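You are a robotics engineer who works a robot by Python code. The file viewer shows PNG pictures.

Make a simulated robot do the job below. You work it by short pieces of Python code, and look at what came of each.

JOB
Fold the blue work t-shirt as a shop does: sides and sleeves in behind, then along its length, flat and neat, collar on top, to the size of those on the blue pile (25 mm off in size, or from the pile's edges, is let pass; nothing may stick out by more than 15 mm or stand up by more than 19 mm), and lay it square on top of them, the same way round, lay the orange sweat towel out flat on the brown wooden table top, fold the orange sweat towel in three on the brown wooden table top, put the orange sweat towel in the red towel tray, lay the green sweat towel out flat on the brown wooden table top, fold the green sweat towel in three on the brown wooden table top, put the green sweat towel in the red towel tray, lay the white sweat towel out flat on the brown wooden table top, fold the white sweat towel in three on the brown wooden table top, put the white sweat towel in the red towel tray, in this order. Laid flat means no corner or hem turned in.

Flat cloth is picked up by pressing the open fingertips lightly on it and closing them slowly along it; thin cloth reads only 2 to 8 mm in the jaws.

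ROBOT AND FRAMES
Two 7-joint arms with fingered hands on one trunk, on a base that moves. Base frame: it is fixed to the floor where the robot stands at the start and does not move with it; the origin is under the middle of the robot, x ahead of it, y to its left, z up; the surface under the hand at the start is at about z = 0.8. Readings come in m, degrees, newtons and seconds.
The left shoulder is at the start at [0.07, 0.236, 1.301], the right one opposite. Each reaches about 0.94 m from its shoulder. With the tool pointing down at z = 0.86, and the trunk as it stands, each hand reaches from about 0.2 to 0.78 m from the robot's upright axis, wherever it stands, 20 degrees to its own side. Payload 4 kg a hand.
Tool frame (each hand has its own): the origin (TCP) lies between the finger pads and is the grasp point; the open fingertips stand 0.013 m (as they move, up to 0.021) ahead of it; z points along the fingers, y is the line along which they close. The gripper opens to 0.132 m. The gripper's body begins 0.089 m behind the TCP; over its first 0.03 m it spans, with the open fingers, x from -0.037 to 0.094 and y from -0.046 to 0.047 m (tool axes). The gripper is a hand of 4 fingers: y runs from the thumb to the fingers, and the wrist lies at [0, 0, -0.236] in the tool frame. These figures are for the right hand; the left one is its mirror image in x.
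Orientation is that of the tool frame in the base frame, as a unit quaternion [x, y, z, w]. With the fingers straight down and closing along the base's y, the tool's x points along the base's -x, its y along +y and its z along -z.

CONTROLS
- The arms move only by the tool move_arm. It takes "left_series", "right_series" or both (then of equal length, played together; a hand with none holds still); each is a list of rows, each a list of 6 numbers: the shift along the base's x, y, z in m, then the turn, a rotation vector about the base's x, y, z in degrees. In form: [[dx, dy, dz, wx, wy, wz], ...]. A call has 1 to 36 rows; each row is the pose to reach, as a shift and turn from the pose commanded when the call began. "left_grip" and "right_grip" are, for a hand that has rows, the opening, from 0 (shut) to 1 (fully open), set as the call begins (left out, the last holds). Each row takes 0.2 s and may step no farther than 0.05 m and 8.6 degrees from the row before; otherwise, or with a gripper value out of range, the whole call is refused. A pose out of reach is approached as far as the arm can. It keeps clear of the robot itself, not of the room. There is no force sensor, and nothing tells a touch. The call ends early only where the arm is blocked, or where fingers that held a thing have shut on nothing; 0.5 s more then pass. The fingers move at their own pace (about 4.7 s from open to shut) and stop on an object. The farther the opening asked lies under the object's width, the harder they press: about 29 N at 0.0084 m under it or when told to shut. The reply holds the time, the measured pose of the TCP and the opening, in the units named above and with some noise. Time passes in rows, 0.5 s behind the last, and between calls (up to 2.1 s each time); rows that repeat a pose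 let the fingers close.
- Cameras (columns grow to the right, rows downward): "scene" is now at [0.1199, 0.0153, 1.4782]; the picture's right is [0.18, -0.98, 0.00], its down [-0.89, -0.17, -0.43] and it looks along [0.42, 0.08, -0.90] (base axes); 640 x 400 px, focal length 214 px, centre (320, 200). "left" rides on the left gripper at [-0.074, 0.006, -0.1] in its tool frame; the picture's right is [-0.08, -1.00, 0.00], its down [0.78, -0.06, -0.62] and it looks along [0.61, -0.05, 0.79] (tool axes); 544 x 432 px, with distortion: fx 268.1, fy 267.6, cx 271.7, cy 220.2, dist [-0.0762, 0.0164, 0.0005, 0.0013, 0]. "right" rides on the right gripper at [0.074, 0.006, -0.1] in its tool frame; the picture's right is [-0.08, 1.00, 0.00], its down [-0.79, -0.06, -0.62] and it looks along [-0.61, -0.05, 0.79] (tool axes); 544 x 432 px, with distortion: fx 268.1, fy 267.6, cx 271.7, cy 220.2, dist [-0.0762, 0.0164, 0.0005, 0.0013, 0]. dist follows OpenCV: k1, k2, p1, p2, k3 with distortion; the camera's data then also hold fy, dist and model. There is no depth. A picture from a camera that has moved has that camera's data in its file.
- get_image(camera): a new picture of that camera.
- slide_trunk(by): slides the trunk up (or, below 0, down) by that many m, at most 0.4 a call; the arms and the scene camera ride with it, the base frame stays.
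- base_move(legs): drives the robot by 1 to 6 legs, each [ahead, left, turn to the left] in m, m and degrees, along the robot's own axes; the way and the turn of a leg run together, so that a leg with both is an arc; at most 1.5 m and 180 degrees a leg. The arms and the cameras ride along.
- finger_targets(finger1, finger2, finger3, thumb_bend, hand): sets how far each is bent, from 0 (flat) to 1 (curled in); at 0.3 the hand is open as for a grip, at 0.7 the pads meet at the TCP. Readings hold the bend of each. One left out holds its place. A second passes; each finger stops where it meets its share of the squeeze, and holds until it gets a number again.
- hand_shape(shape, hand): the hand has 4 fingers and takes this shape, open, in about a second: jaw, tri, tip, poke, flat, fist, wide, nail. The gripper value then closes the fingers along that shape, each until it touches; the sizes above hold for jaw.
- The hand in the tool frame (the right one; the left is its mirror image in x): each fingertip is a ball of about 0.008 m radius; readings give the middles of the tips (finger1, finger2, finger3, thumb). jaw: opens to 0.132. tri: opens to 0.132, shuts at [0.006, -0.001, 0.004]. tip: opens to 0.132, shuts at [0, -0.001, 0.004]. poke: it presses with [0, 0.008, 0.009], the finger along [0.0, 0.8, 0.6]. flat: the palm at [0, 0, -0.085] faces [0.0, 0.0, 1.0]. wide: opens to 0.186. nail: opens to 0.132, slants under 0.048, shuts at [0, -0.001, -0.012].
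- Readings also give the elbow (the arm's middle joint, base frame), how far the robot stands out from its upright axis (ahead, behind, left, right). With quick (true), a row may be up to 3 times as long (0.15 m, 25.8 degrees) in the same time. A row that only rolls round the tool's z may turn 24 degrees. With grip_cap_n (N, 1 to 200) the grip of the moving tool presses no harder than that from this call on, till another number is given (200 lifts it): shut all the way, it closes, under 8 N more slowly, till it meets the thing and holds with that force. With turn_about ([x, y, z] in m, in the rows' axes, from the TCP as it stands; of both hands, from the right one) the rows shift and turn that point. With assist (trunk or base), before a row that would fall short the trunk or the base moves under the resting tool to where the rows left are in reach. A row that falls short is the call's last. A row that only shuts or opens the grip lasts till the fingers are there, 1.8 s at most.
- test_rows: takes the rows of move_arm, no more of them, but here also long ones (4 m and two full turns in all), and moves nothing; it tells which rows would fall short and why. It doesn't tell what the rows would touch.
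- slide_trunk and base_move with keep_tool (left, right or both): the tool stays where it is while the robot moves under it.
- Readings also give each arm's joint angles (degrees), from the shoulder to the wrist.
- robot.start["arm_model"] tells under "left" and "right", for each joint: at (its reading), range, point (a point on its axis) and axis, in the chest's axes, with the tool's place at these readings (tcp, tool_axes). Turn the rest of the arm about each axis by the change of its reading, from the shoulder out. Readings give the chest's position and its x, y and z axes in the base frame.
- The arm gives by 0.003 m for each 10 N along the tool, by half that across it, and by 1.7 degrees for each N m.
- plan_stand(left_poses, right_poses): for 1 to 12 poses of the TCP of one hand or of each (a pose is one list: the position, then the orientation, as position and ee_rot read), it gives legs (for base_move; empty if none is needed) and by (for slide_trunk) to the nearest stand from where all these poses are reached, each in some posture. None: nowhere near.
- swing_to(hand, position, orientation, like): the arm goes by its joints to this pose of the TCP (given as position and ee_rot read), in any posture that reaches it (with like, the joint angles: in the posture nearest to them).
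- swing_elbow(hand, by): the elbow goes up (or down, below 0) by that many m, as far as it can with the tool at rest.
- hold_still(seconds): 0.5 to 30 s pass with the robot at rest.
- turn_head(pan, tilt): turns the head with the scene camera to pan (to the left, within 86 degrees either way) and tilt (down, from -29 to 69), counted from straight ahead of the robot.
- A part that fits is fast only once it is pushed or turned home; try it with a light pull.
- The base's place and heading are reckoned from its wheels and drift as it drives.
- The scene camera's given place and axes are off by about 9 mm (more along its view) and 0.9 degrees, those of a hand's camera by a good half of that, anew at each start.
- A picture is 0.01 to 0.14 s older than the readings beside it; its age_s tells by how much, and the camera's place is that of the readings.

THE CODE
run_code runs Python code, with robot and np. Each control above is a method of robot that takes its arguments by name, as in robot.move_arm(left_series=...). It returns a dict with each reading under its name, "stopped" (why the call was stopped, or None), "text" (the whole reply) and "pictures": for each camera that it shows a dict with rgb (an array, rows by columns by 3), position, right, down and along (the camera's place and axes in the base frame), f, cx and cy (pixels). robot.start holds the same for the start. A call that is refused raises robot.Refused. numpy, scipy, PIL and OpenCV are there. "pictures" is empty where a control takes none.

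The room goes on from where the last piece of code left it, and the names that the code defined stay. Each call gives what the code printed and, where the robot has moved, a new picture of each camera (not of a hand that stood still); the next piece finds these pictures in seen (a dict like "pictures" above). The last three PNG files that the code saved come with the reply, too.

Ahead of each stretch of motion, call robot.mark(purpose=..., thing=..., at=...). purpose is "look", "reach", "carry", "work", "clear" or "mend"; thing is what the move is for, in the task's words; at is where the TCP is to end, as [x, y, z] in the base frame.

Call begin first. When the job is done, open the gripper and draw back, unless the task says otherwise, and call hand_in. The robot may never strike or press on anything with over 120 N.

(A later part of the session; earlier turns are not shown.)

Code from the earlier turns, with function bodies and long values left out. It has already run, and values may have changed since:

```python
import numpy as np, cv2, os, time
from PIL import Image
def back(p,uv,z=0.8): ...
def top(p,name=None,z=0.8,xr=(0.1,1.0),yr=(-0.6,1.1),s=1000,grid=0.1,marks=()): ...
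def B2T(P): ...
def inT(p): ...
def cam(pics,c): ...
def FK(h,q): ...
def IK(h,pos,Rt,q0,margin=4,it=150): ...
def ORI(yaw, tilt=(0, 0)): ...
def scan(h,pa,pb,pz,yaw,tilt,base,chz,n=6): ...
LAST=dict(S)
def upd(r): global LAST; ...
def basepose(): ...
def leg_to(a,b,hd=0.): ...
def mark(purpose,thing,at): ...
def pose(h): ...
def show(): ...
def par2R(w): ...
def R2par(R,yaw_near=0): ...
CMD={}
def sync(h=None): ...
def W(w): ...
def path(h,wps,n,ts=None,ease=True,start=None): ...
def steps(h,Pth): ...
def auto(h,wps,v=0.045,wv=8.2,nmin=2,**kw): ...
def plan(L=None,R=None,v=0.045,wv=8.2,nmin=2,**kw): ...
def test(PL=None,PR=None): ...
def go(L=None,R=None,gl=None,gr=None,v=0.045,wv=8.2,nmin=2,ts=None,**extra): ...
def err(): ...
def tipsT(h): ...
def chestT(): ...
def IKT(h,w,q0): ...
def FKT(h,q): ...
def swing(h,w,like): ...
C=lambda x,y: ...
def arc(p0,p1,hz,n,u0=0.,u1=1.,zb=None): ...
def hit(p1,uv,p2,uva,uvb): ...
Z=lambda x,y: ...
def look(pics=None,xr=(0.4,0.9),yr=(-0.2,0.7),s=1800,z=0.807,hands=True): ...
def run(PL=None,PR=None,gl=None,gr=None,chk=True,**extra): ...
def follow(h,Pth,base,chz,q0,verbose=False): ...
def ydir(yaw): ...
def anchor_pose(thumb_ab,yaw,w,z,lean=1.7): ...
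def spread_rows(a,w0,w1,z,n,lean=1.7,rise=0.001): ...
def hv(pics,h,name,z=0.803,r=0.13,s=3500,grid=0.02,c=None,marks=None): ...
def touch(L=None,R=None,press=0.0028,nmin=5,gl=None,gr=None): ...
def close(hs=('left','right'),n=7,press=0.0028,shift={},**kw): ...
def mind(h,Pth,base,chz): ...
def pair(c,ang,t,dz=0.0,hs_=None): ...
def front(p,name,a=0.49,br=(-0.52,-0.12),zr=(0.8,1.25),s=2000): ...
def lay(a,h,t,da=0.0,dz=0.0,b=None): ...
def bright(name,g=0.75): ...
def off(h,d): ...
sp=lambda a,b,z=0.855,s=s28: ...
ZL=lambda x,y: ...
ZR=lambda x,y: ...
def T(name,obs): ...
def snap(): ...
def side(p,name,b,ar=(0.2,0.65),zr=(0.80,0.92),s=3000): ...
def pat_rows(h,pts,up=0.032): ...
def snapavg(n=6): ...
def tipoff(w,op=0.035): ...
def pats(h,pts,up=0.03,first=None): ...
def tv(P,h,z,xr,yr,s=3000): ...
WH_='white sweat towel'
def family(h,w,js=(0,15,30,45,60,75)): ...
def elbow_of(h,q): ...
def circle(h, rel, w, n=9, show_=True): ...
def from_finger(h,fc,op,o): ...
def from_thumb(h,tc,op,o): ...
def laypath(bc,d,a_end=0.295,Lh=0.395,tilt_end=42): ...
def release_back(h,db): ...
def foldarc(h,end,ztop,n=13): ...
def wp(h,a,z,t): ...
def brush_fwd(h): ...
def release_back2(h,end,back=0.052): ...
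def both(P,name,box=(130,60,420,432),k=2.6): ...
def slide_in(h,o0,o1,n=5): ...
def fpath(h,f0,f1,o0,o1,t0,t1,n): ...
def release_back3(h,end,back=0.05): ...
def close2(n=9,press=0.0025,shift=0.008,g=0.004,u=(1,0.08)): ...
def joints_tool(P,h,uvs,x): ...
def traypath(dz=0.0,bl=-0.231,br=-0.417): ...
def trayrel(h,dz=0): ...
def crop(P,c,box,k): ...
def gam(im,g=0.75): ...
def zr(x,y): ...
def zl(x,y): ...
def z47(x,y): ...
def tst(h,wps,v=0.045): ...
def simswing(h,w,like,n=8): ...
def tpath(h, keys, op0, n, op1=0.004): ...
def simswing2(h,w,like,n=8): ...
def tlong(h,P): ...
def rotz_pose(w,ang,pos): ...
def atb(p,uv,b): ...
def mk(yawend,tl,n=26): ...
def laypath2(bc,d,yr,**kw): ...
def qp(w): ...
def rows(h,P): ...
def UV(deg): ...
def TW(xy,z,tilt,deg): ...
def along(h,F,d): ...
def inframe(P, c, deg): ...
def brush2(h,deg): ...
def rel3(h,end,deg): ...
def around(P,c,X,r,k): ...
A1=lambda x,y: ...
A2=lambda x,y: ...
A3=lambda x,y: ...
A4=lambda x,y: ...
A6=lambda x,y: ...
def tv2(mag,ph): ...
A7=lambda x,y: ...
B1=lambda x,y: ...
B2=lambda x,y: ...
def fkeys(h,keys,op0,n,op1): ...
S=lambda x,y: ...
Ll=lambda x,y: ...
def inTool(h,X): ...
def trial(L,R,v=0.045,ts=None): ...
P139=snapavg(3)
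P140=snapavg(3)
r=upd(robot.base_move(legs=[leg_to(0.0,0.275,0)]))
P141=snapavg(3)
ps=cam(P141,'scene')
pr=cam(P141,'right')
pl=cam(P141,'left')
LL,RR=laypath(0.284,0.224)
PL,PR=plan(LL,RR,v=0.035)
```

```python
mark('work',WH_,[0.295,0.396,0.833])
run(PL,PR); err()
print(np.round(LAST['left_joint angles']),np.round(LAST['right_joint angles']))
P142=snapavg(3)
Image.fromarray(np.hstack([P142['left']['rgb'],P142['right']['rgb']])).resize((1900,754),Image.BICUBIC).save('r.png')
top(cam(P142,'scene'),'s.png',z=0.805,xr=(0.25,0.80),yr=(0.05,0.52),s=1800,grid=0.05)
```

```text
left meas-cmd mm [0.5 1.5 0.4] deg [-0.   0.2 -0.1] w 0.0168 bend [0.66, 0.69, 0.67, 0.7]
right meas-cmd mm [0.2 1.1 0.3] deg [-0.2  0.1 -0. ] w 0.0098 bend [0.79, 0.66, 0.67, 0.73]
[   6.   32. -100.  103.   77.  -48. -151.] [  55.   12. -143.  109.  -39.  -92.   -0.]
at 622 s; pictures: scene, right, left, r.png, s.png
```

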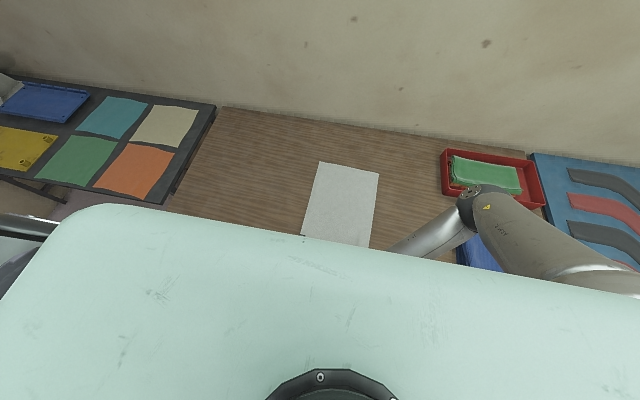

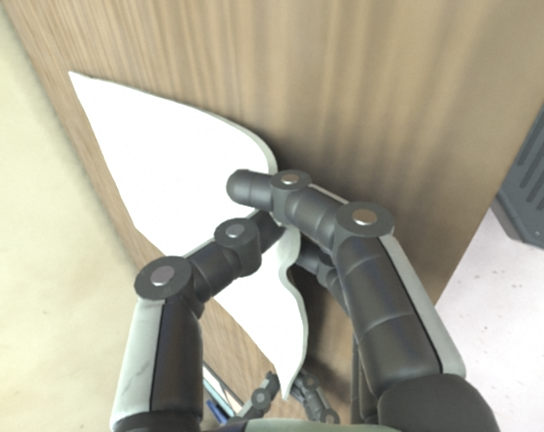

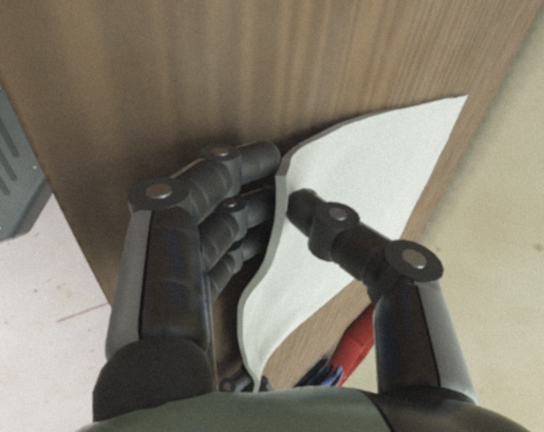

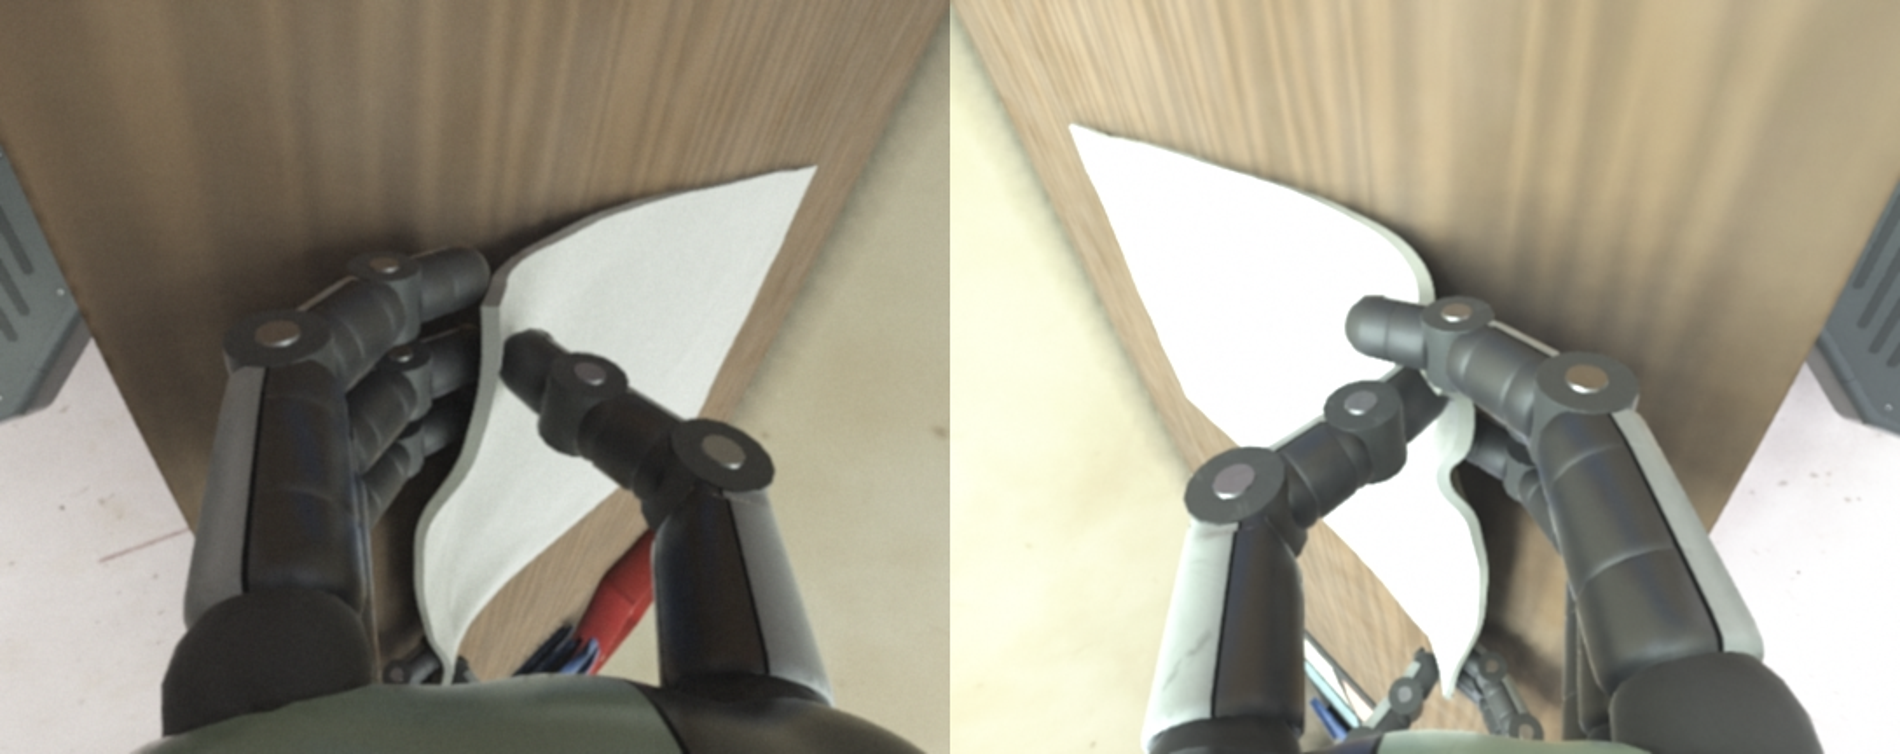

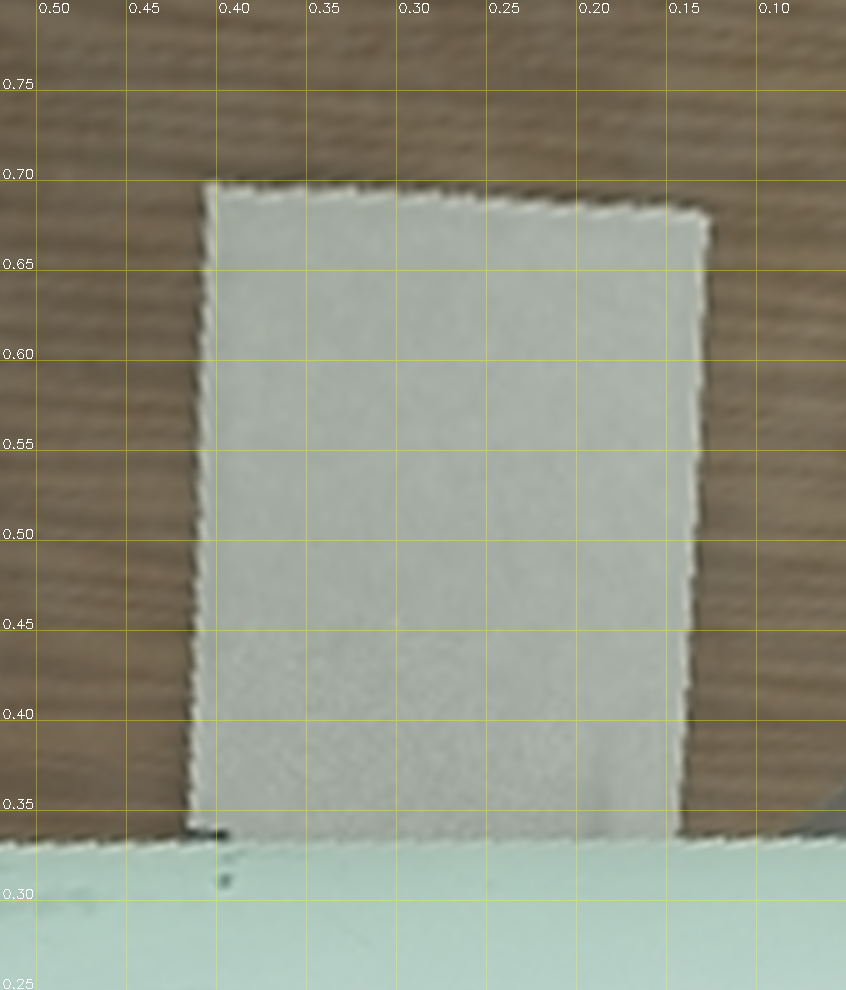

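```python
cl=CMD['left'].copy(); cr=CMD['right'].copy()
# test the whole release first
PLr=release_back('left',0.006); PRr=release_back('right',-0.006); test(PLr,PRr)
print(np.round(PLr,3))
```

```text
14 rows: every row is in reach
left fingertips at the last pose, as now bent (base frame): [[0.159, 0.474, 0.888], [0.168, 0.452, 0.889], [0.171, 0.429, 0.888], [0.185, 0.456, 0.892]]
right fingertips at the last pose, as now bent (base frame): [[0.248, 0.204, 0.901], [0.218, 0.221, 0.889], [0.214, 0.244, 0.891], [0.234, 0.225, 0.897]]
[[ 0.295  0.396  0.834 90.    42.     0.   ]
 [ 0.293  0.396  0.835 90.    42.     0.   ]
 [ 0.291  0.396  0.835 90.    42.     0.   ]
 [ 0.287  0.396  0.835 90.    42.     0.   ]
 [ 0.275  0.398  0.835 90.    42.     0.   ]
 [ 0.258  0.4    0.835 90.    42.     0.   ]
 [ 0.245  0.401  0.839 90.    39.     0.   ]
 [ 0.242  0.401  0.849 90.    35.274  0.   ]
 [ 0.24   0.402  0.861 90.    30.131  0.   ]
 [ 0.24   0.402  0.871 90.    24.138  0.   ]
 [ 0.245  0.402  0.88  90.    17.862  0.   ]
 [ 0.254  0.402  0.887 90.    11.869  0.   ]
 [ 0.265  0.402  0.891 90.     6.726  0.   ]
 [ 0.275  0.402  0.893 90.     3.     0.   ]]
at 622 s; pictures: scene
```

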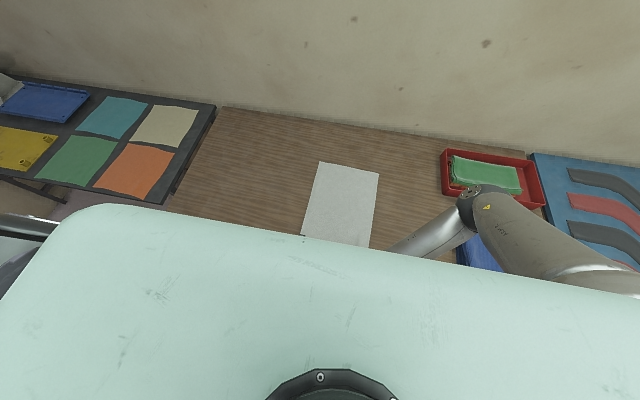

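```python
mark('work',WH_,[0.293,0.40,0.833])
go([cl+W([-0.001,0.004,0])],[cr+W([-0.001,-0.006,0])],nmin=2); err()
PLr=release_back('left',0.004); PRr=release_back('right',-0.004)
mark('clear',WH_,list(PLr[-1][:3]))
run(PLr[:4],PRr[:4],gl=0.036,gr=0.036); err()
P143=snapavg(2)
Image.fromarray(np.hstack([P143['left']['rgb'],P143['right']['rgb']])).resize((1900,754),Image.BICUBIC).save('r.png')
```

```text
left meas-cmd mm [-0.7  1.6  1.1] deg [ 0.   0.2 -0.2] w 0.0168 bend [0.66, 0.69, 0.67, 0.7]
right meas-cmd mm [ 0.   0.7 -0.1] deg [-0.2  0.1 -0. ] w 0.0098 bend [0.79, 0.66, 0.67, 0.73]
left meas-cmd mm [-0.6  2.1  0.8] deg [ 0.1  0.2 -0.2] w 0.0357 bend [0.59, 0.59, 0.59, 0.59]
right meas-cmd mm [ 0.2  0.2 -0.1] deg [-0.2 -0.  -0.1] w 0.0364 bend [0.59, 0.59, 0.59, 0.59]
at 625 s; pictures: scene, right, left, r.png
```

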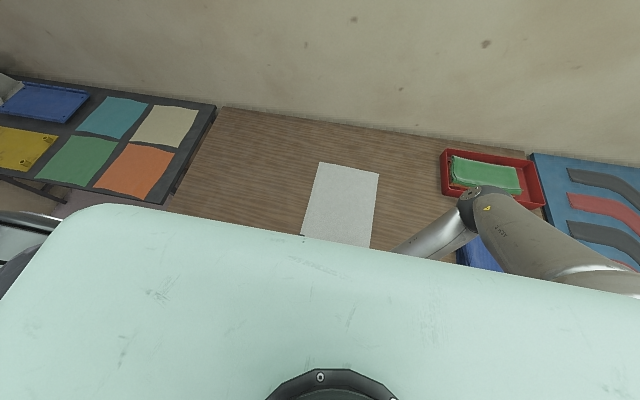

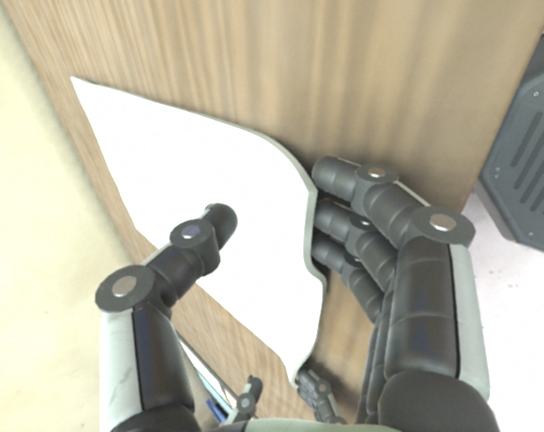

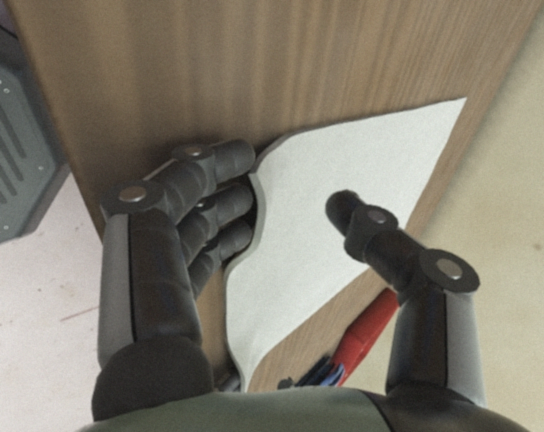

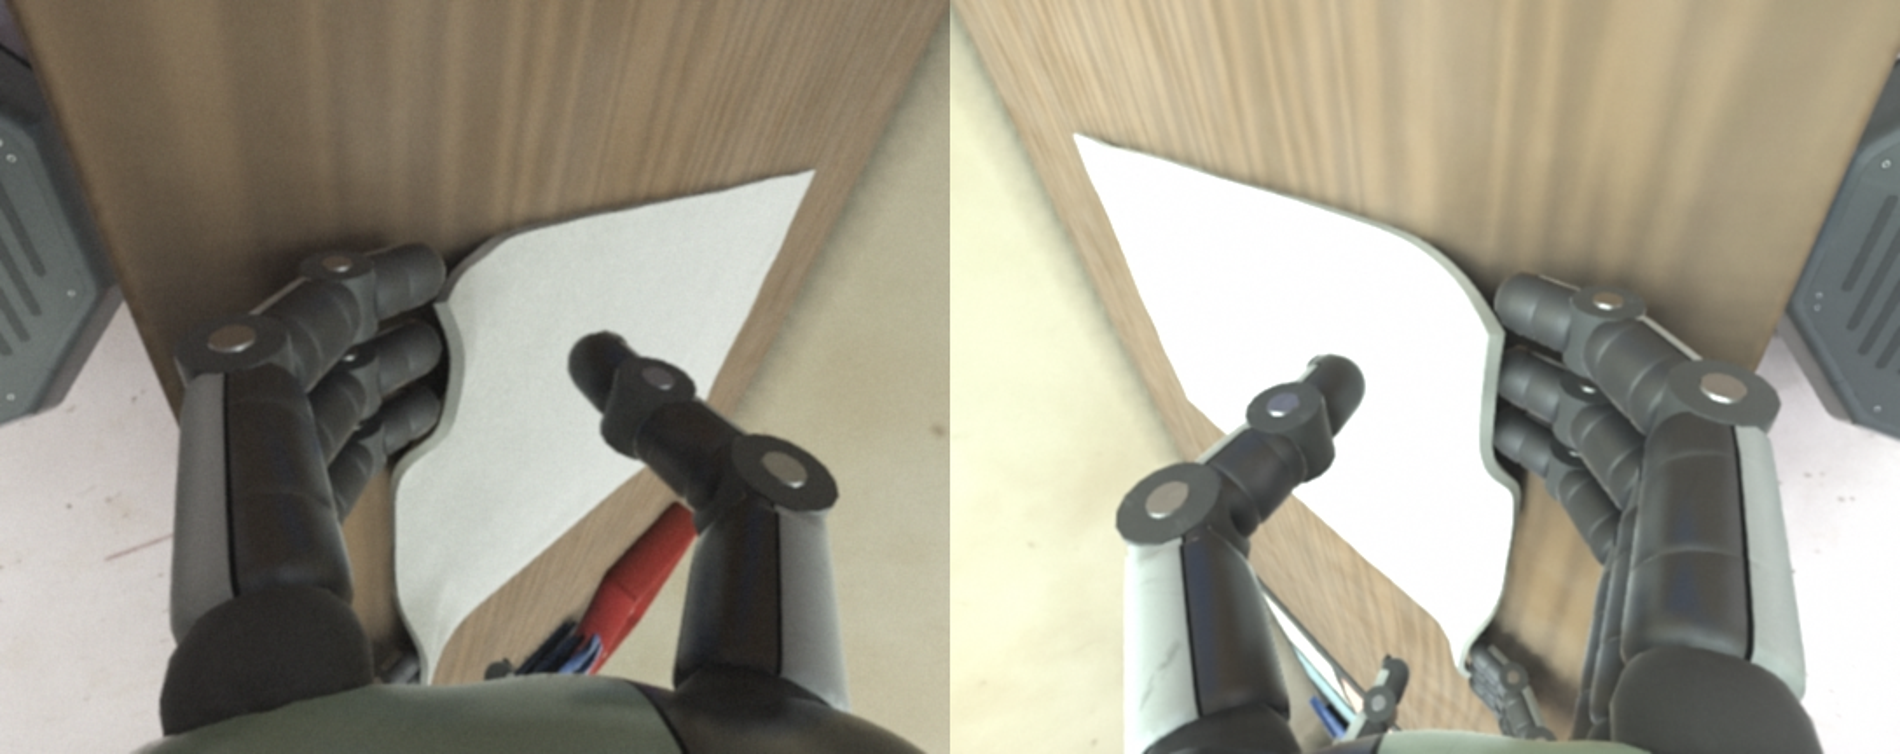

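```python
run(PLr[4:],PRr[4:],gl=0.042,gr=0.042); err()
print(np.round(LAST['left_joint angles']),np.round(LAST['right_joint angles']))
P144=snapavg(4)
Image.fromarray(np.hstack([P144['left']['rgb'],P144['right']['rgb']])).resize((1900,754),Image.BICUBIC).save('r.png')
top(cam(P144,'scene'),'s.png',z=0.805,xr=(0.25,0.80),yr=(0.05,0.52),s=1800,grid=0.05)
```

```text
left meas-cmd mm [-0.7  1.9  1. ] deg [-0.2  0.1 -0.1] w 0.0413 bend [0.57, 0.57, 0.57, 0.57]
right meas-cmd mm [0.  0.3 0.2] deg [-0.1  0.2  0.2] w 0.0416 bend [0.57, 0.57, 0.57, 0.57]
[ -11.   27.  -53.  123.   50.  -95. -173.] [  52.   33. -101.  121.  -78.  -47.   -4.]
at 628 s; pictures: scene, right, left, r.png, s.png
```

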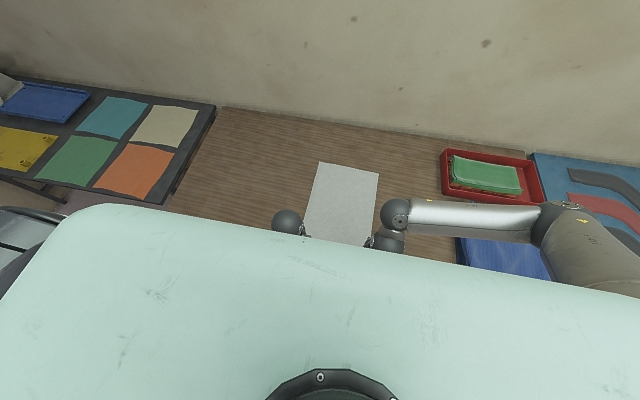

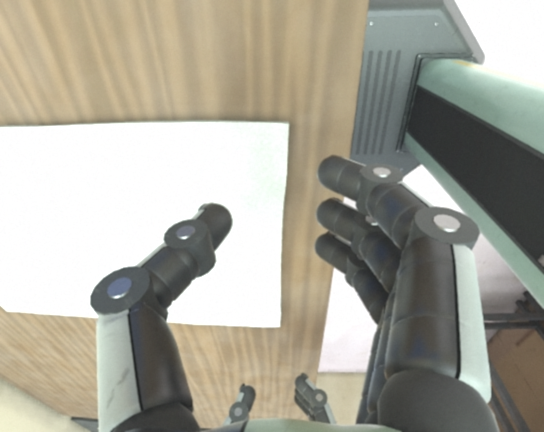

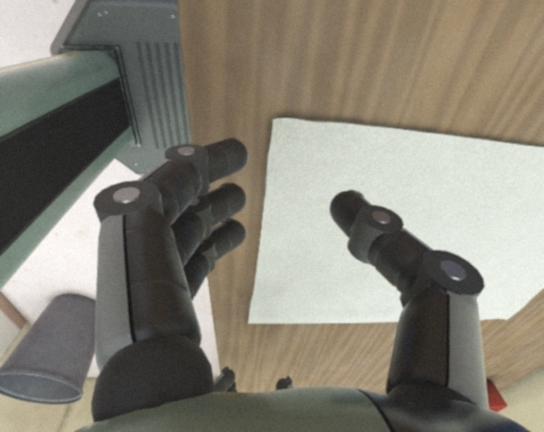

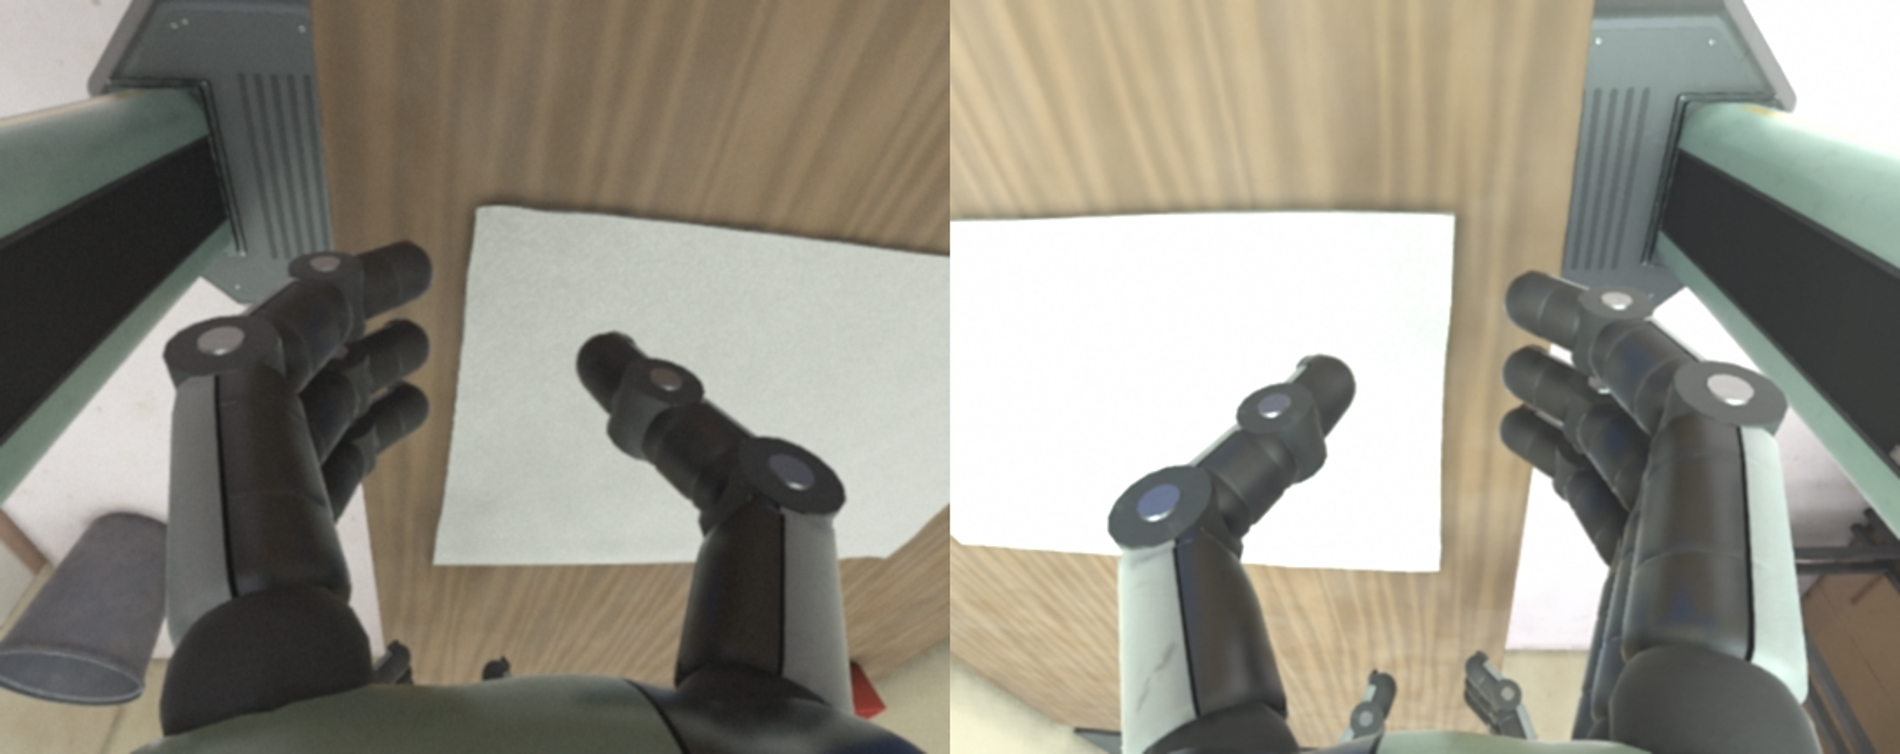

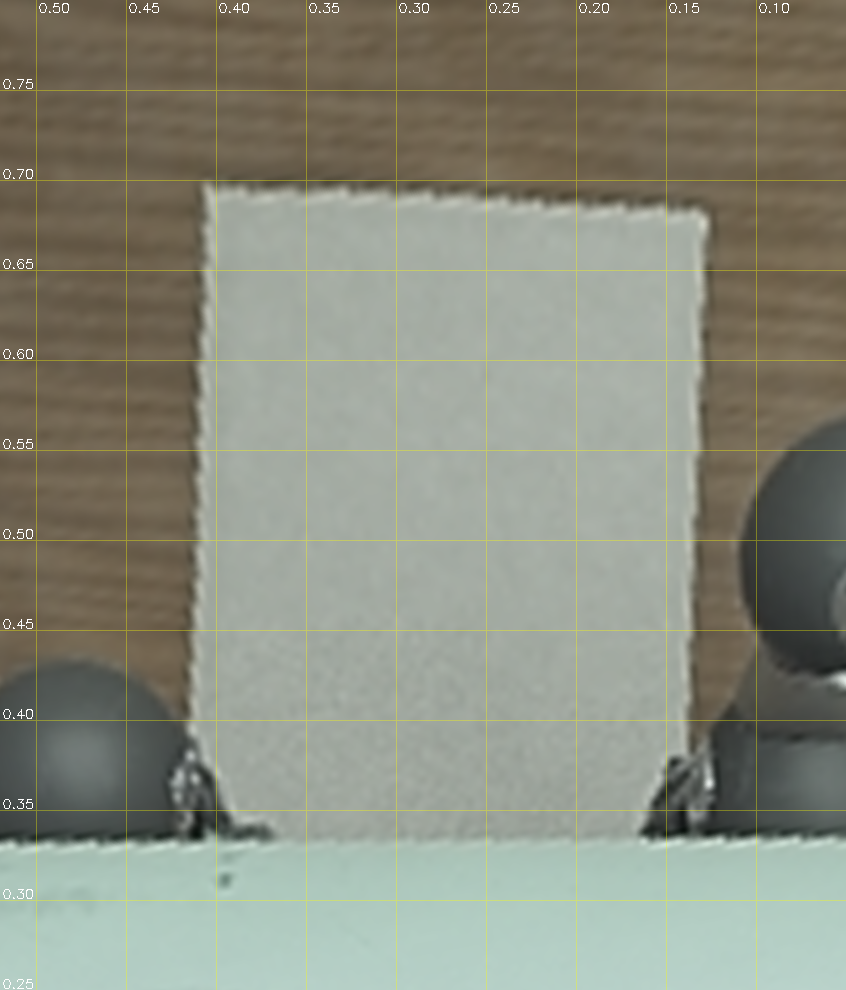

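```python
ps=cam(P144,'scene'); pr=cam(P144,'right'); pl=cam(P144,'left')
k=1900/1088
NL=back(pl,[np.array([477,207])/k],0.806)[0]; NRl=back(pl,[np.array([434,564])/k],0.806)[0]; FRl=back(pl,[np.array([886,556])/k],0.806)[0]
NR=back(pr,[np.array([1454-950,214])/k],0.806)[0]; NLr=back(pr,[np.array([1440-950,571])/k],0.806)[0]; FLr=back(pr,[np.array([958-950,543])/k],0.806)[0]
print('NL',NL,NLr,'\nNR',NR,NRl,'\nFR',FRl,'FL',FLr)
EL=back(pl,[np.array([949,256])/k],0.806)[0]; ER=back(pr,[np.array([0,221])/k],0.806)[0]
print('edges',EL,ER,np.degrees(np.arctan2(*(EL-NL)[[1,0]])),np.degrees(np.arctan2(*(ER-NR)[[1,0]])), 'hem',np.degrees(np.arctan2(-(NL-NR)[0],(NL-NR)[1])))
```

```text
NL [0.26905469 0.41973688 0.806     ] [0.28060777 0.41234682 0.806     ] 
NR [0.26554069 0.14332469 0.806     ] [0.25730027 0.1501783  0.806     ] 
FR [0.65264402 0.14815252 0.806     ] FL [0.71197473 0.40849339 0.806     ]
edges [0.49830714 0.41541439 0.806     ] [0.49992956 0.13300477 0.806     ] -1.0801676229216477 -2.5210506853437287 hem -0.7283570483929234
at 628 s; pictures: none, as the robot has not moved
```

```python
HD=-1.8; u,v=UV(HD)
gL=TW(NL[:2]+0.0175*u-0.024*v,0.8095,4,HD); gR=TW(NR[:2]+0.0175*u+0.024*v,0.8125,4,HD); print(gL,gR)
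def fake(f,poses):
    old={h:CMD[h].copy() for h in CMD}
    try:
        for h in poses: CMD[h]=np.array(poses[h],float)
        return f()
    finally:
        for h in old: CMD[h]=old[h]
FLe=NL[:2]+0.417*u; FRe=NR[:2]+0.417*u
P1=plan([gL+W([0,0,0.025]),gL],[gR+W([0,0,0.025]),gR],v=0.035)
def arc(): return [foldarc('left',TW(along('left',FLe,0.23),0.829,-22,HD),0.915),foldarc('right',TW(along('right',FRe,0.23),0.832,-22,HD),0.915)]
P2=fake(arc,{'left':gL,'right':gR})
P3=fake(lambda:[brush2('left',HD),brush2('right',HD)],{'left':P2[0][-1],'right':P2[1][-1]})
test(np.r_[P1[0],P2[0],P3[0]],np.r_[P1[1],P2[1],P3[1]])
print(P2[0][-1],P3[0][-1])
```

```text
[ 0.2857922   0.39519903  0.8095     88.2         3.99802624 -0.12564304] [ 0.28378591  0.16676316  0.8125     88.2         3.99802624 -0.12564304]
26 rows: every row is in reach
left fingertips at the last pose, as now bent (base frame): [[0.431, 0.521, 0.884], [0.436, 0.498, 0.884], [0.44, 0.475, 0.883], [0.494, 0.509, 0.881]]
right fingertips at the last pose, as now bent (base frame): [[0.49, 0.252, 0.887], [0.486, 0.275, 0.887], [0.481, 0.297, 0.887], [0.544, 0.286, 0.884]]
[  0.45520856   0.38987491   0.829       88.2        -21.98914433   0.6910367 ] [ 0.56515428  0.38641972  0.887      88.2        -3.99802624  0.12564304]
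at 628 s; pictures: scene
```

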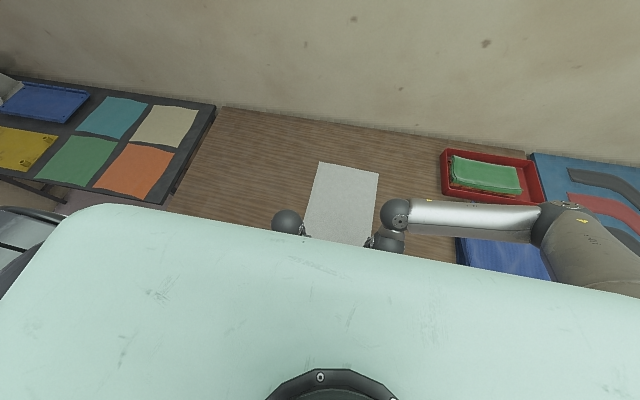

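```python
for w in (gL,P2[0][6],P2[0][-1],P3[0][-1]):
    print(np.round(w,3)); circle('left',w[:3]-chestT()[0],w[3:])
```

```text
[ 0.286  0.395  0.81  88.2    3.998 -0.126]
0 0.0 [ -21   13  -34  108   21  -79 -166] elb [-0.03  0.29 -0.33]
15 0.0 [ -13   21  -32  107  -40  -78 -105] elb [ 0.02  0.34 -0.33]
30 0.0 [ -2  27 -43 104 -60 -73 -75] elb [ 0.08  0.37 -0.32]
45 0.0 [ 10  31 -58 104 -65 -66 -58] elb [ 0.14  0.39 -0.3 ]
60 0.0 [ 23  34 -75 104 -64 -59 -46] elb [ 0.19  0.4  -0.28]
75 0.0 [ 37  34 -93 104 -60 -53 -35] elb [ 0.25  0.4  -0.24]
90 0.0 [  50   30 -110  105  -54  -47  -25] elb [ 0.3   0.38 -0.21]
105 0.0 [  61   24 -126  106  -47  -41  -16] elb [ 0.35  0.35 -0.17]
120 0.0 [  70   15 -139  107  -40  -36   -7] elb [ 0.38  0.3  -0.14]
135 4.1 [  74    7 -147  107  -35  -33    1] elb [ 0.39  0.26 -0.12]
[ 0.374  0.392  0.915 88.2   -9.596  0.302]
0 0.0 [  -4    1  -22  107    9 -112 -168] elb [ 0.07  0.23 -0.35]
15 8.9 [  -1    6  -30  106   21 -113 -172] elb [ 0.09  0.26 -0.35]
30 19.9 [   1    9  -35  106   27 -113 -172] elb [ 0.1   0.27 -0.34]
45 30.7 [   4   12  -41  106   33 -114 -172] elb [ 0.11  0.29 -0.34]
60 21.7 [ 51  31 -81 100 -84 -26 -27] elb [ 0.31  0.39 -0.19]
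75 10.6 [ 54  30 -85  99 -84 -24 -25] elb [ 0.33  0.38 -0.18]
90 0.0 [ 57  28 -89  99 -84 -21 -23] elb [ 0.34  0.37 -0.17]
105 0.0 [  70   27 -106  101  -71  -13  -18] elb [ 0.37  0.36 -0.12]
120 0.0 [  82   22 -123  103  -58   -6  -13] elb [ 0.39  0.34 -0.06]
135 0.0 [  91   14 -138  105  -44    0   -6] elb [ 0.41  0.3  -0.01]
[  0.455   0.39    0.829  88.2   -21.989   0.691]
0 0.0 [  26   -9    8   47  -69 -104 -112] elb [ 0.25  0.18 -0.29]
15 0.0 [ 32  -6   4  37 -81 -98 -98] elb [ 0.28  0.2  -0.28]
30 1.4 [ 35  -4  -4  32 -84 -90 -92] elb [ 0.29  0.21 -0.26]
45 3.6 [ 39  -3 -11  28 -84 -82 -90] elb [ 0.31  0.21 -0.25]
60 5.0 [ 41  -2 -19  25 -84 -74 -88] elb [ 0.32  0.21 -0.24]
75 13.4 [ 49   9 -69  42 -84 -26 -64] elb [ 0.34  0.26 -0.22]
90 5.8 [ 51   7 -74  39 -84 -21 -63] elb [ 0.34  0.25 -0.21]
105 0.0 [ 54   5 -80  35 -84 -16 -64] elb [ 0.35  0.23 -0.2 ]
120 0.0 [  61    5 -102   42  -76    4  -54] elb [ 0.37  0.23 -0.18]
135 0.0 [  68    4 -124   50  -64   21  -41] elb [ 0.38  0.23 -0.14]
[ 0.565  0.386  0.887 88.2   -3.998  0.126]
0 0.0 [  23   -7   -8   68  -22  -96 -150] elb [ 0.23  0.19 -0.3 ]
15 0.0 [  33   -4   -5   52  -72  -90 -103] elb [ 0.28  0.21 -0.27]
30 0.0 [ 38   0 -15  47 -81 -80 -90] elb [ 0.31  0.23 -0.25]
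45 0.0 [ 43   3 -27  45 -83 -68 -82] elb [ 0.32  0.24 -0.24]
60 0.0 [ 47   7 -42  45 -84 -55 -74] elb [ 0.34  0.25 -0.22]
75 0.0 [ 52   9 -57  46 -82 -41 -68] elb [ 0.35  0.26 -0.2 ]
90 0.0 [ 58  11 -74  48 -78 -26 -61] elb [ 0.37  0.27 -0.17]
105 0.0 [ 65  11 -92  52 -73 -12 -53] elb [ 0.38  0.27 -0.14]
120 0.0 [  72   10 -109   56  -65    1  -44] elb [ 0.39  0.27 -0.11]
135 0.0 [  80    7 -127   60  -53   12  -33] elb [ 0.41  0.25 -0.08]
at 628 s; pictures: none, as the robot has not moved
```

```python
mark('reach',WH_,list(gL[:3]))
go([gL+W([0,0,0.022])],[gR+W([0,0,0.022])],v=0.03); err()
print(np.round(LAST['left_joint angles']),np.round(LAST['right_joint angles']),B2T(np.array(LAST['left_elbow'])),B2T(np.array(LAST['right_elbow'])))
P145=snapavg(3)
Image.fromarray(np.hstack([P145['left']['rgb'],P145['right']['rgb']])).resize((1900,754),Image.BICUBIC).save('r.png')
```

```text
left meas-cmd mm [-0.7  1.   0.9] deg [-0.1  0.  -0.1] w 0.0413 bend [0.57, 0.57, 0.57, 0.57]
right meas-cmd mm [0.9 1.4 0.3] deg [-0.  -0.2  0.2] w 0.0416 bend [0.57, 0.57, 0.57, 0.57]
[ -20.   15.  -38.  112.   32.  -83. -173.] [  48.   32. -105.  110.  -62.  -49.  -18.] [-0.02215439  0.59070178  1.1189    ] [ 0.30120665 -0.10990087  1.2361    ]
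at 630 s; pictures: scene, right, left, r.png
```

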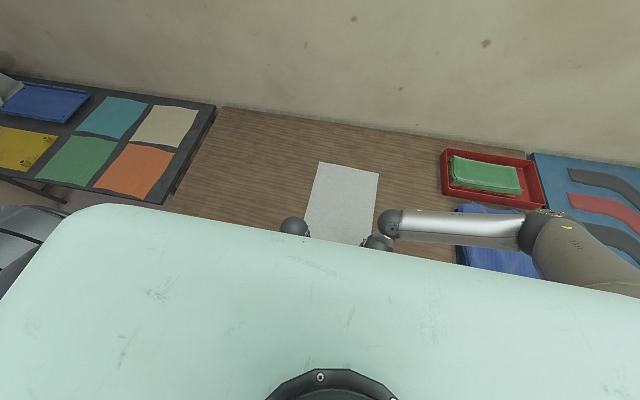

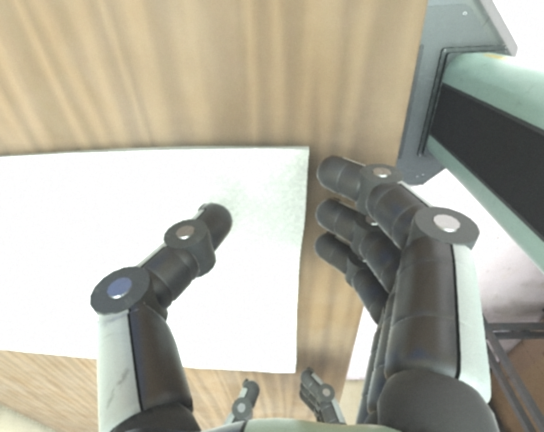

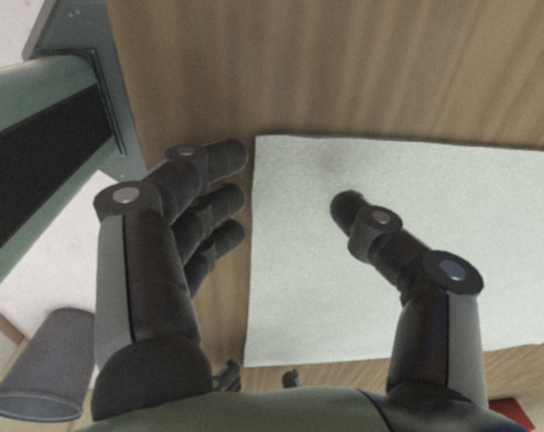

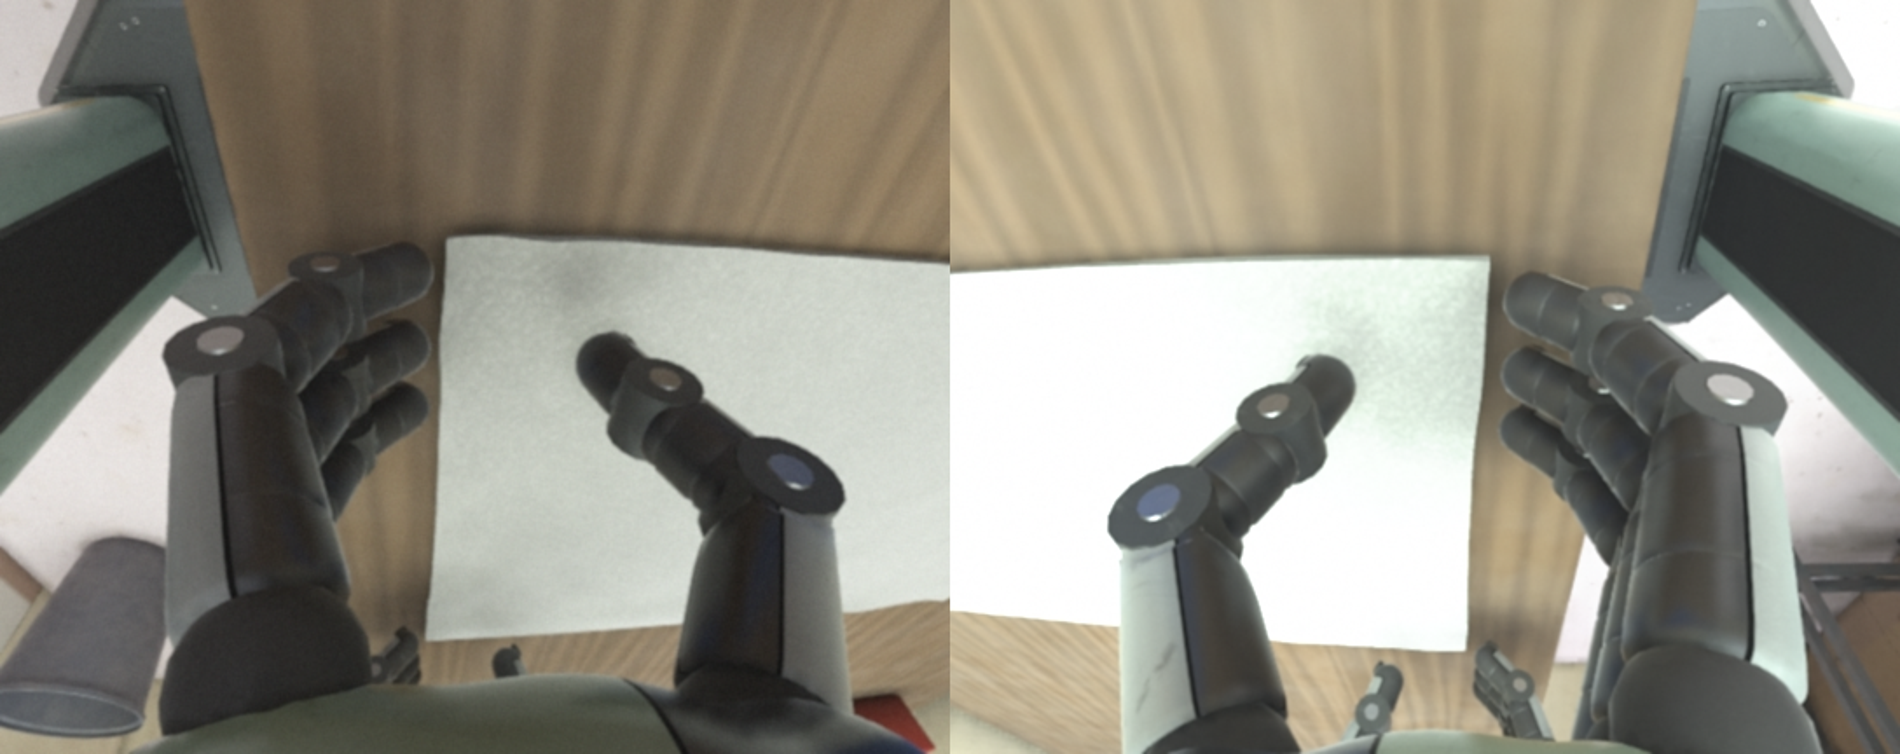

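```python
r=upd(robot.swing_elbow(hand='left',by=0.10)); print(r.get('stopped')); err()
print(np.round(LAST['left_joint angles']),B2T(np.array(LAST['left_elbow'])))
P146=snapavg(3)
Image.fromarray(np.hstack([P146['left']['rgb'],P146['right']['rgb']])).resize((1900,754),Image.BICUBIC).save('r.png')
```

```text
None
left meas-cmd mm [0.8 1.9 0.8] deg [-0.1 -0.2 -0.1] w 0.0413 bend [0.57, 0.57, 0.57, 0.57]
right meas-cmd mm [1.5 1.7 0.3] deg [-0.1 -0.1  0.2] w 0.0416 bend [0.57, 0.57, 0.57, 0.57]
[  2.  26. -43. 107. -78. -73. -57.] [0.10485933 0.6538492  1.1261    ]
at 632 s; pictures: scene, r.png
```

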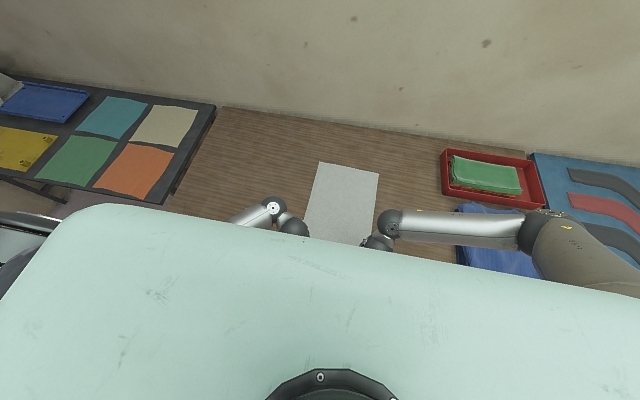

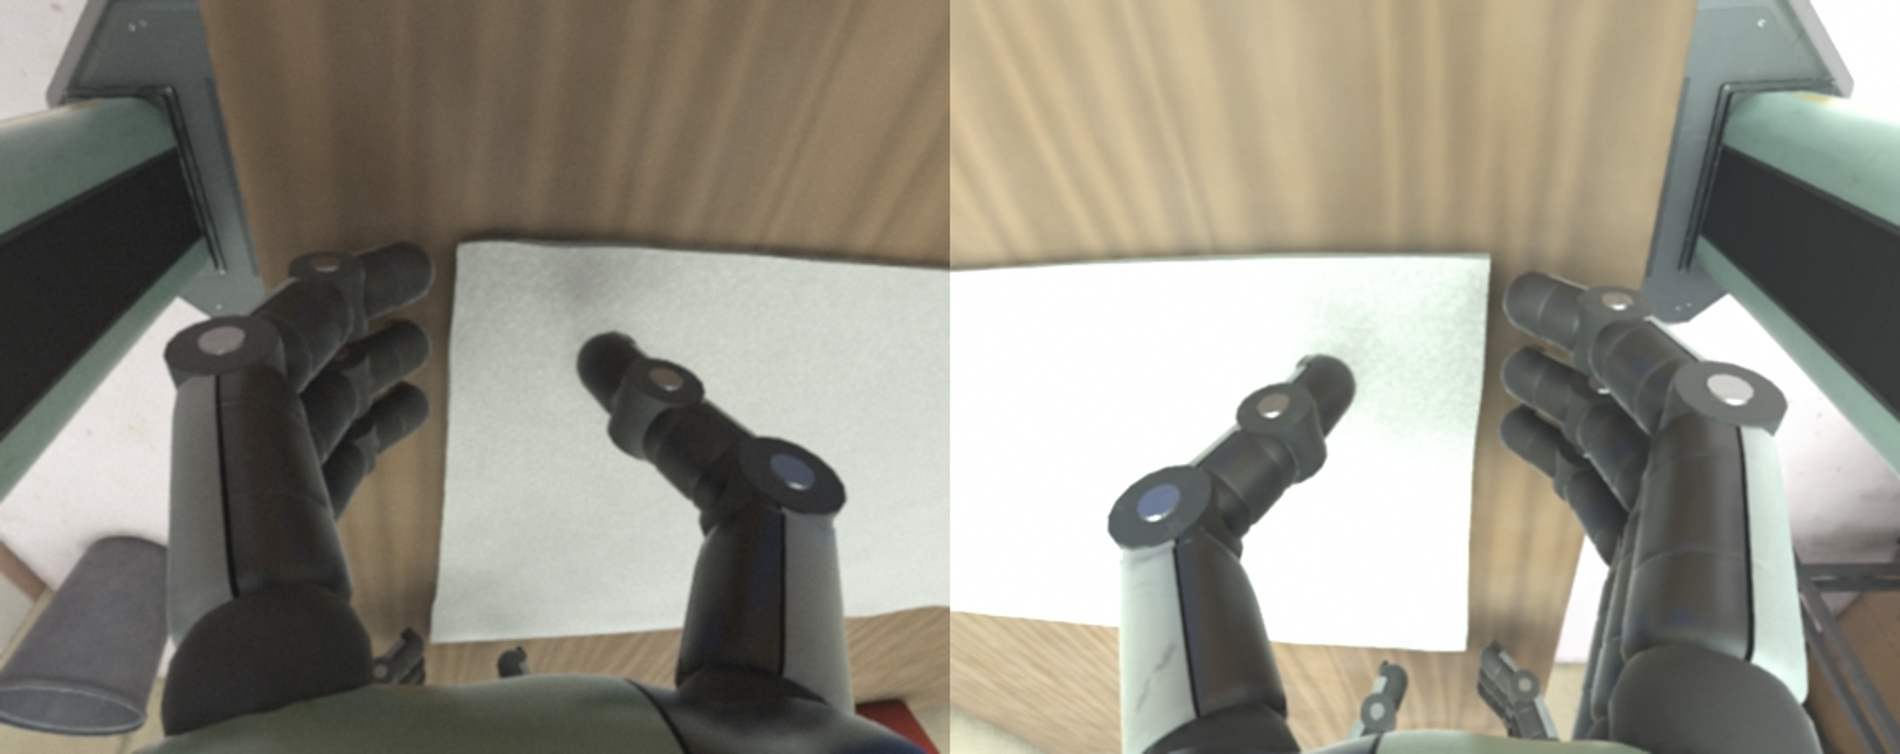

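```python
pr=cam(P146,'right'); pl=cam(P146,'left')
NL=back(pl,[np.array([458,243])/k],0.806)[0]; NR=back(pr,[np.array([1490-950,256])/k],0.806)[0]
NLh=back(pl,[np.array([449,340])/k],0.806)[0]; NRh=back(pr,[np.array([1484-950,350])/k],0.806)[0]
print(NL,NLh,NR,NRh)
gL=TW(NL[:2]+0.0175*u-0.024*v,0.8095,4,HD); gR=TW(NR[:2]+0.0175*u+0.024*v,0.8125,4,HD); print(gL,gR)
FLe=NL[:2]+0.417*u; FRe=NR[:2]+0.417*u
P1=plan([gL],[gR],v=0.02)
P2=fake(arc,{'left':gL,'right':gR})
P3=fake(lambda:[brush2('left',HD),brush2('right',HD)],{'left':P2[0][-1],'right':P2[1][-1]})
test(np.r_[P1[0],P2[0],P3[0]],np.r_[P1[1],P2[1],P3[1]])
```

```text
[0.27362886 0.4199886  0.806     ] [0.27150722 0.38644733 0.806     ] [0.26528039 0.14249139 0.806     ] [0.2674071  0.17492431 0.806     ]
[ 0.29036637  0.39545076  0.8095     88.2         3.99802624 -0.12564304] [ 0.28352561  0.16592985  0.8125     88.2         3.99802624 -0.12564304]
25 rows: every row is in reach
left fingertips at the last pose, as now bent (base frame): [[0.436, 0.522, 0.884], [0.44, 0.499, 0.884], [0.445, 0.477, 0.883], [0.498, 0.511, 0.881]]
right fingertips at the last pose, as now bent (base frame): [[0.49, 0.251, 0.887], [0.486, 0.274, 0.887], [0.481, 0.296, 0.887], [0.544, 0.285, 0.884]]
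at 632 s; pictures: scene
```

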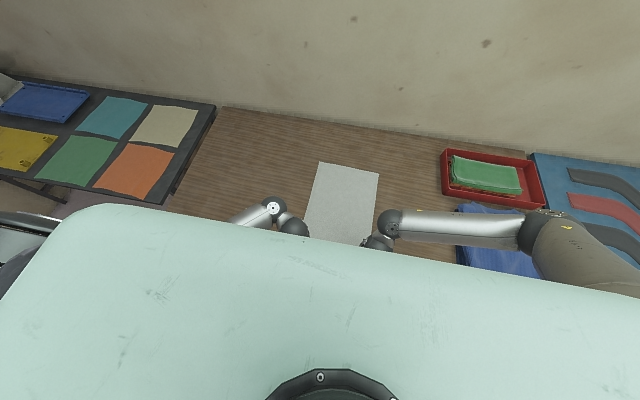

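```python
gL[0]-=0.001
mark('reach',WH_,list(gL[:3]))
go([gL],[gR],v=0.02); err()
print(np.round(tipsT('left'),4)); print(np.round(tipsT('right'),4))
P147=snapavg(2); both(P147,'r.png',box=(150,100,400,330),k=3.6)
```

```text
left meas-cmd mm [-1.2  1.1  3.4] deg [-0.1  0.2 -0.1] w 0.042 bend [0.58, 0.58, 0.58, 0.57]
right meas-cmd mm [-0.2  1.7  3.3] deg [0.  0.  0.2] w 0.0423 bend [0.58, 0.58, 0.58, 0.57]
[[0.2603 0.4203 0.8066]
 [0.2592 0.3978 0.8064]
 [0.2603 0.3733 0.8064]
 [0.3186 0.3949 0.811 ]]
[[0.2547 0.1457 0.8098]
 [0.255  0.1685 0.8087]
 [0.2565 0.1914 0.8091]
 [0.3138 0.1662 0.8144]]
at 633 s; pictures: scene, right, left, r.png
```

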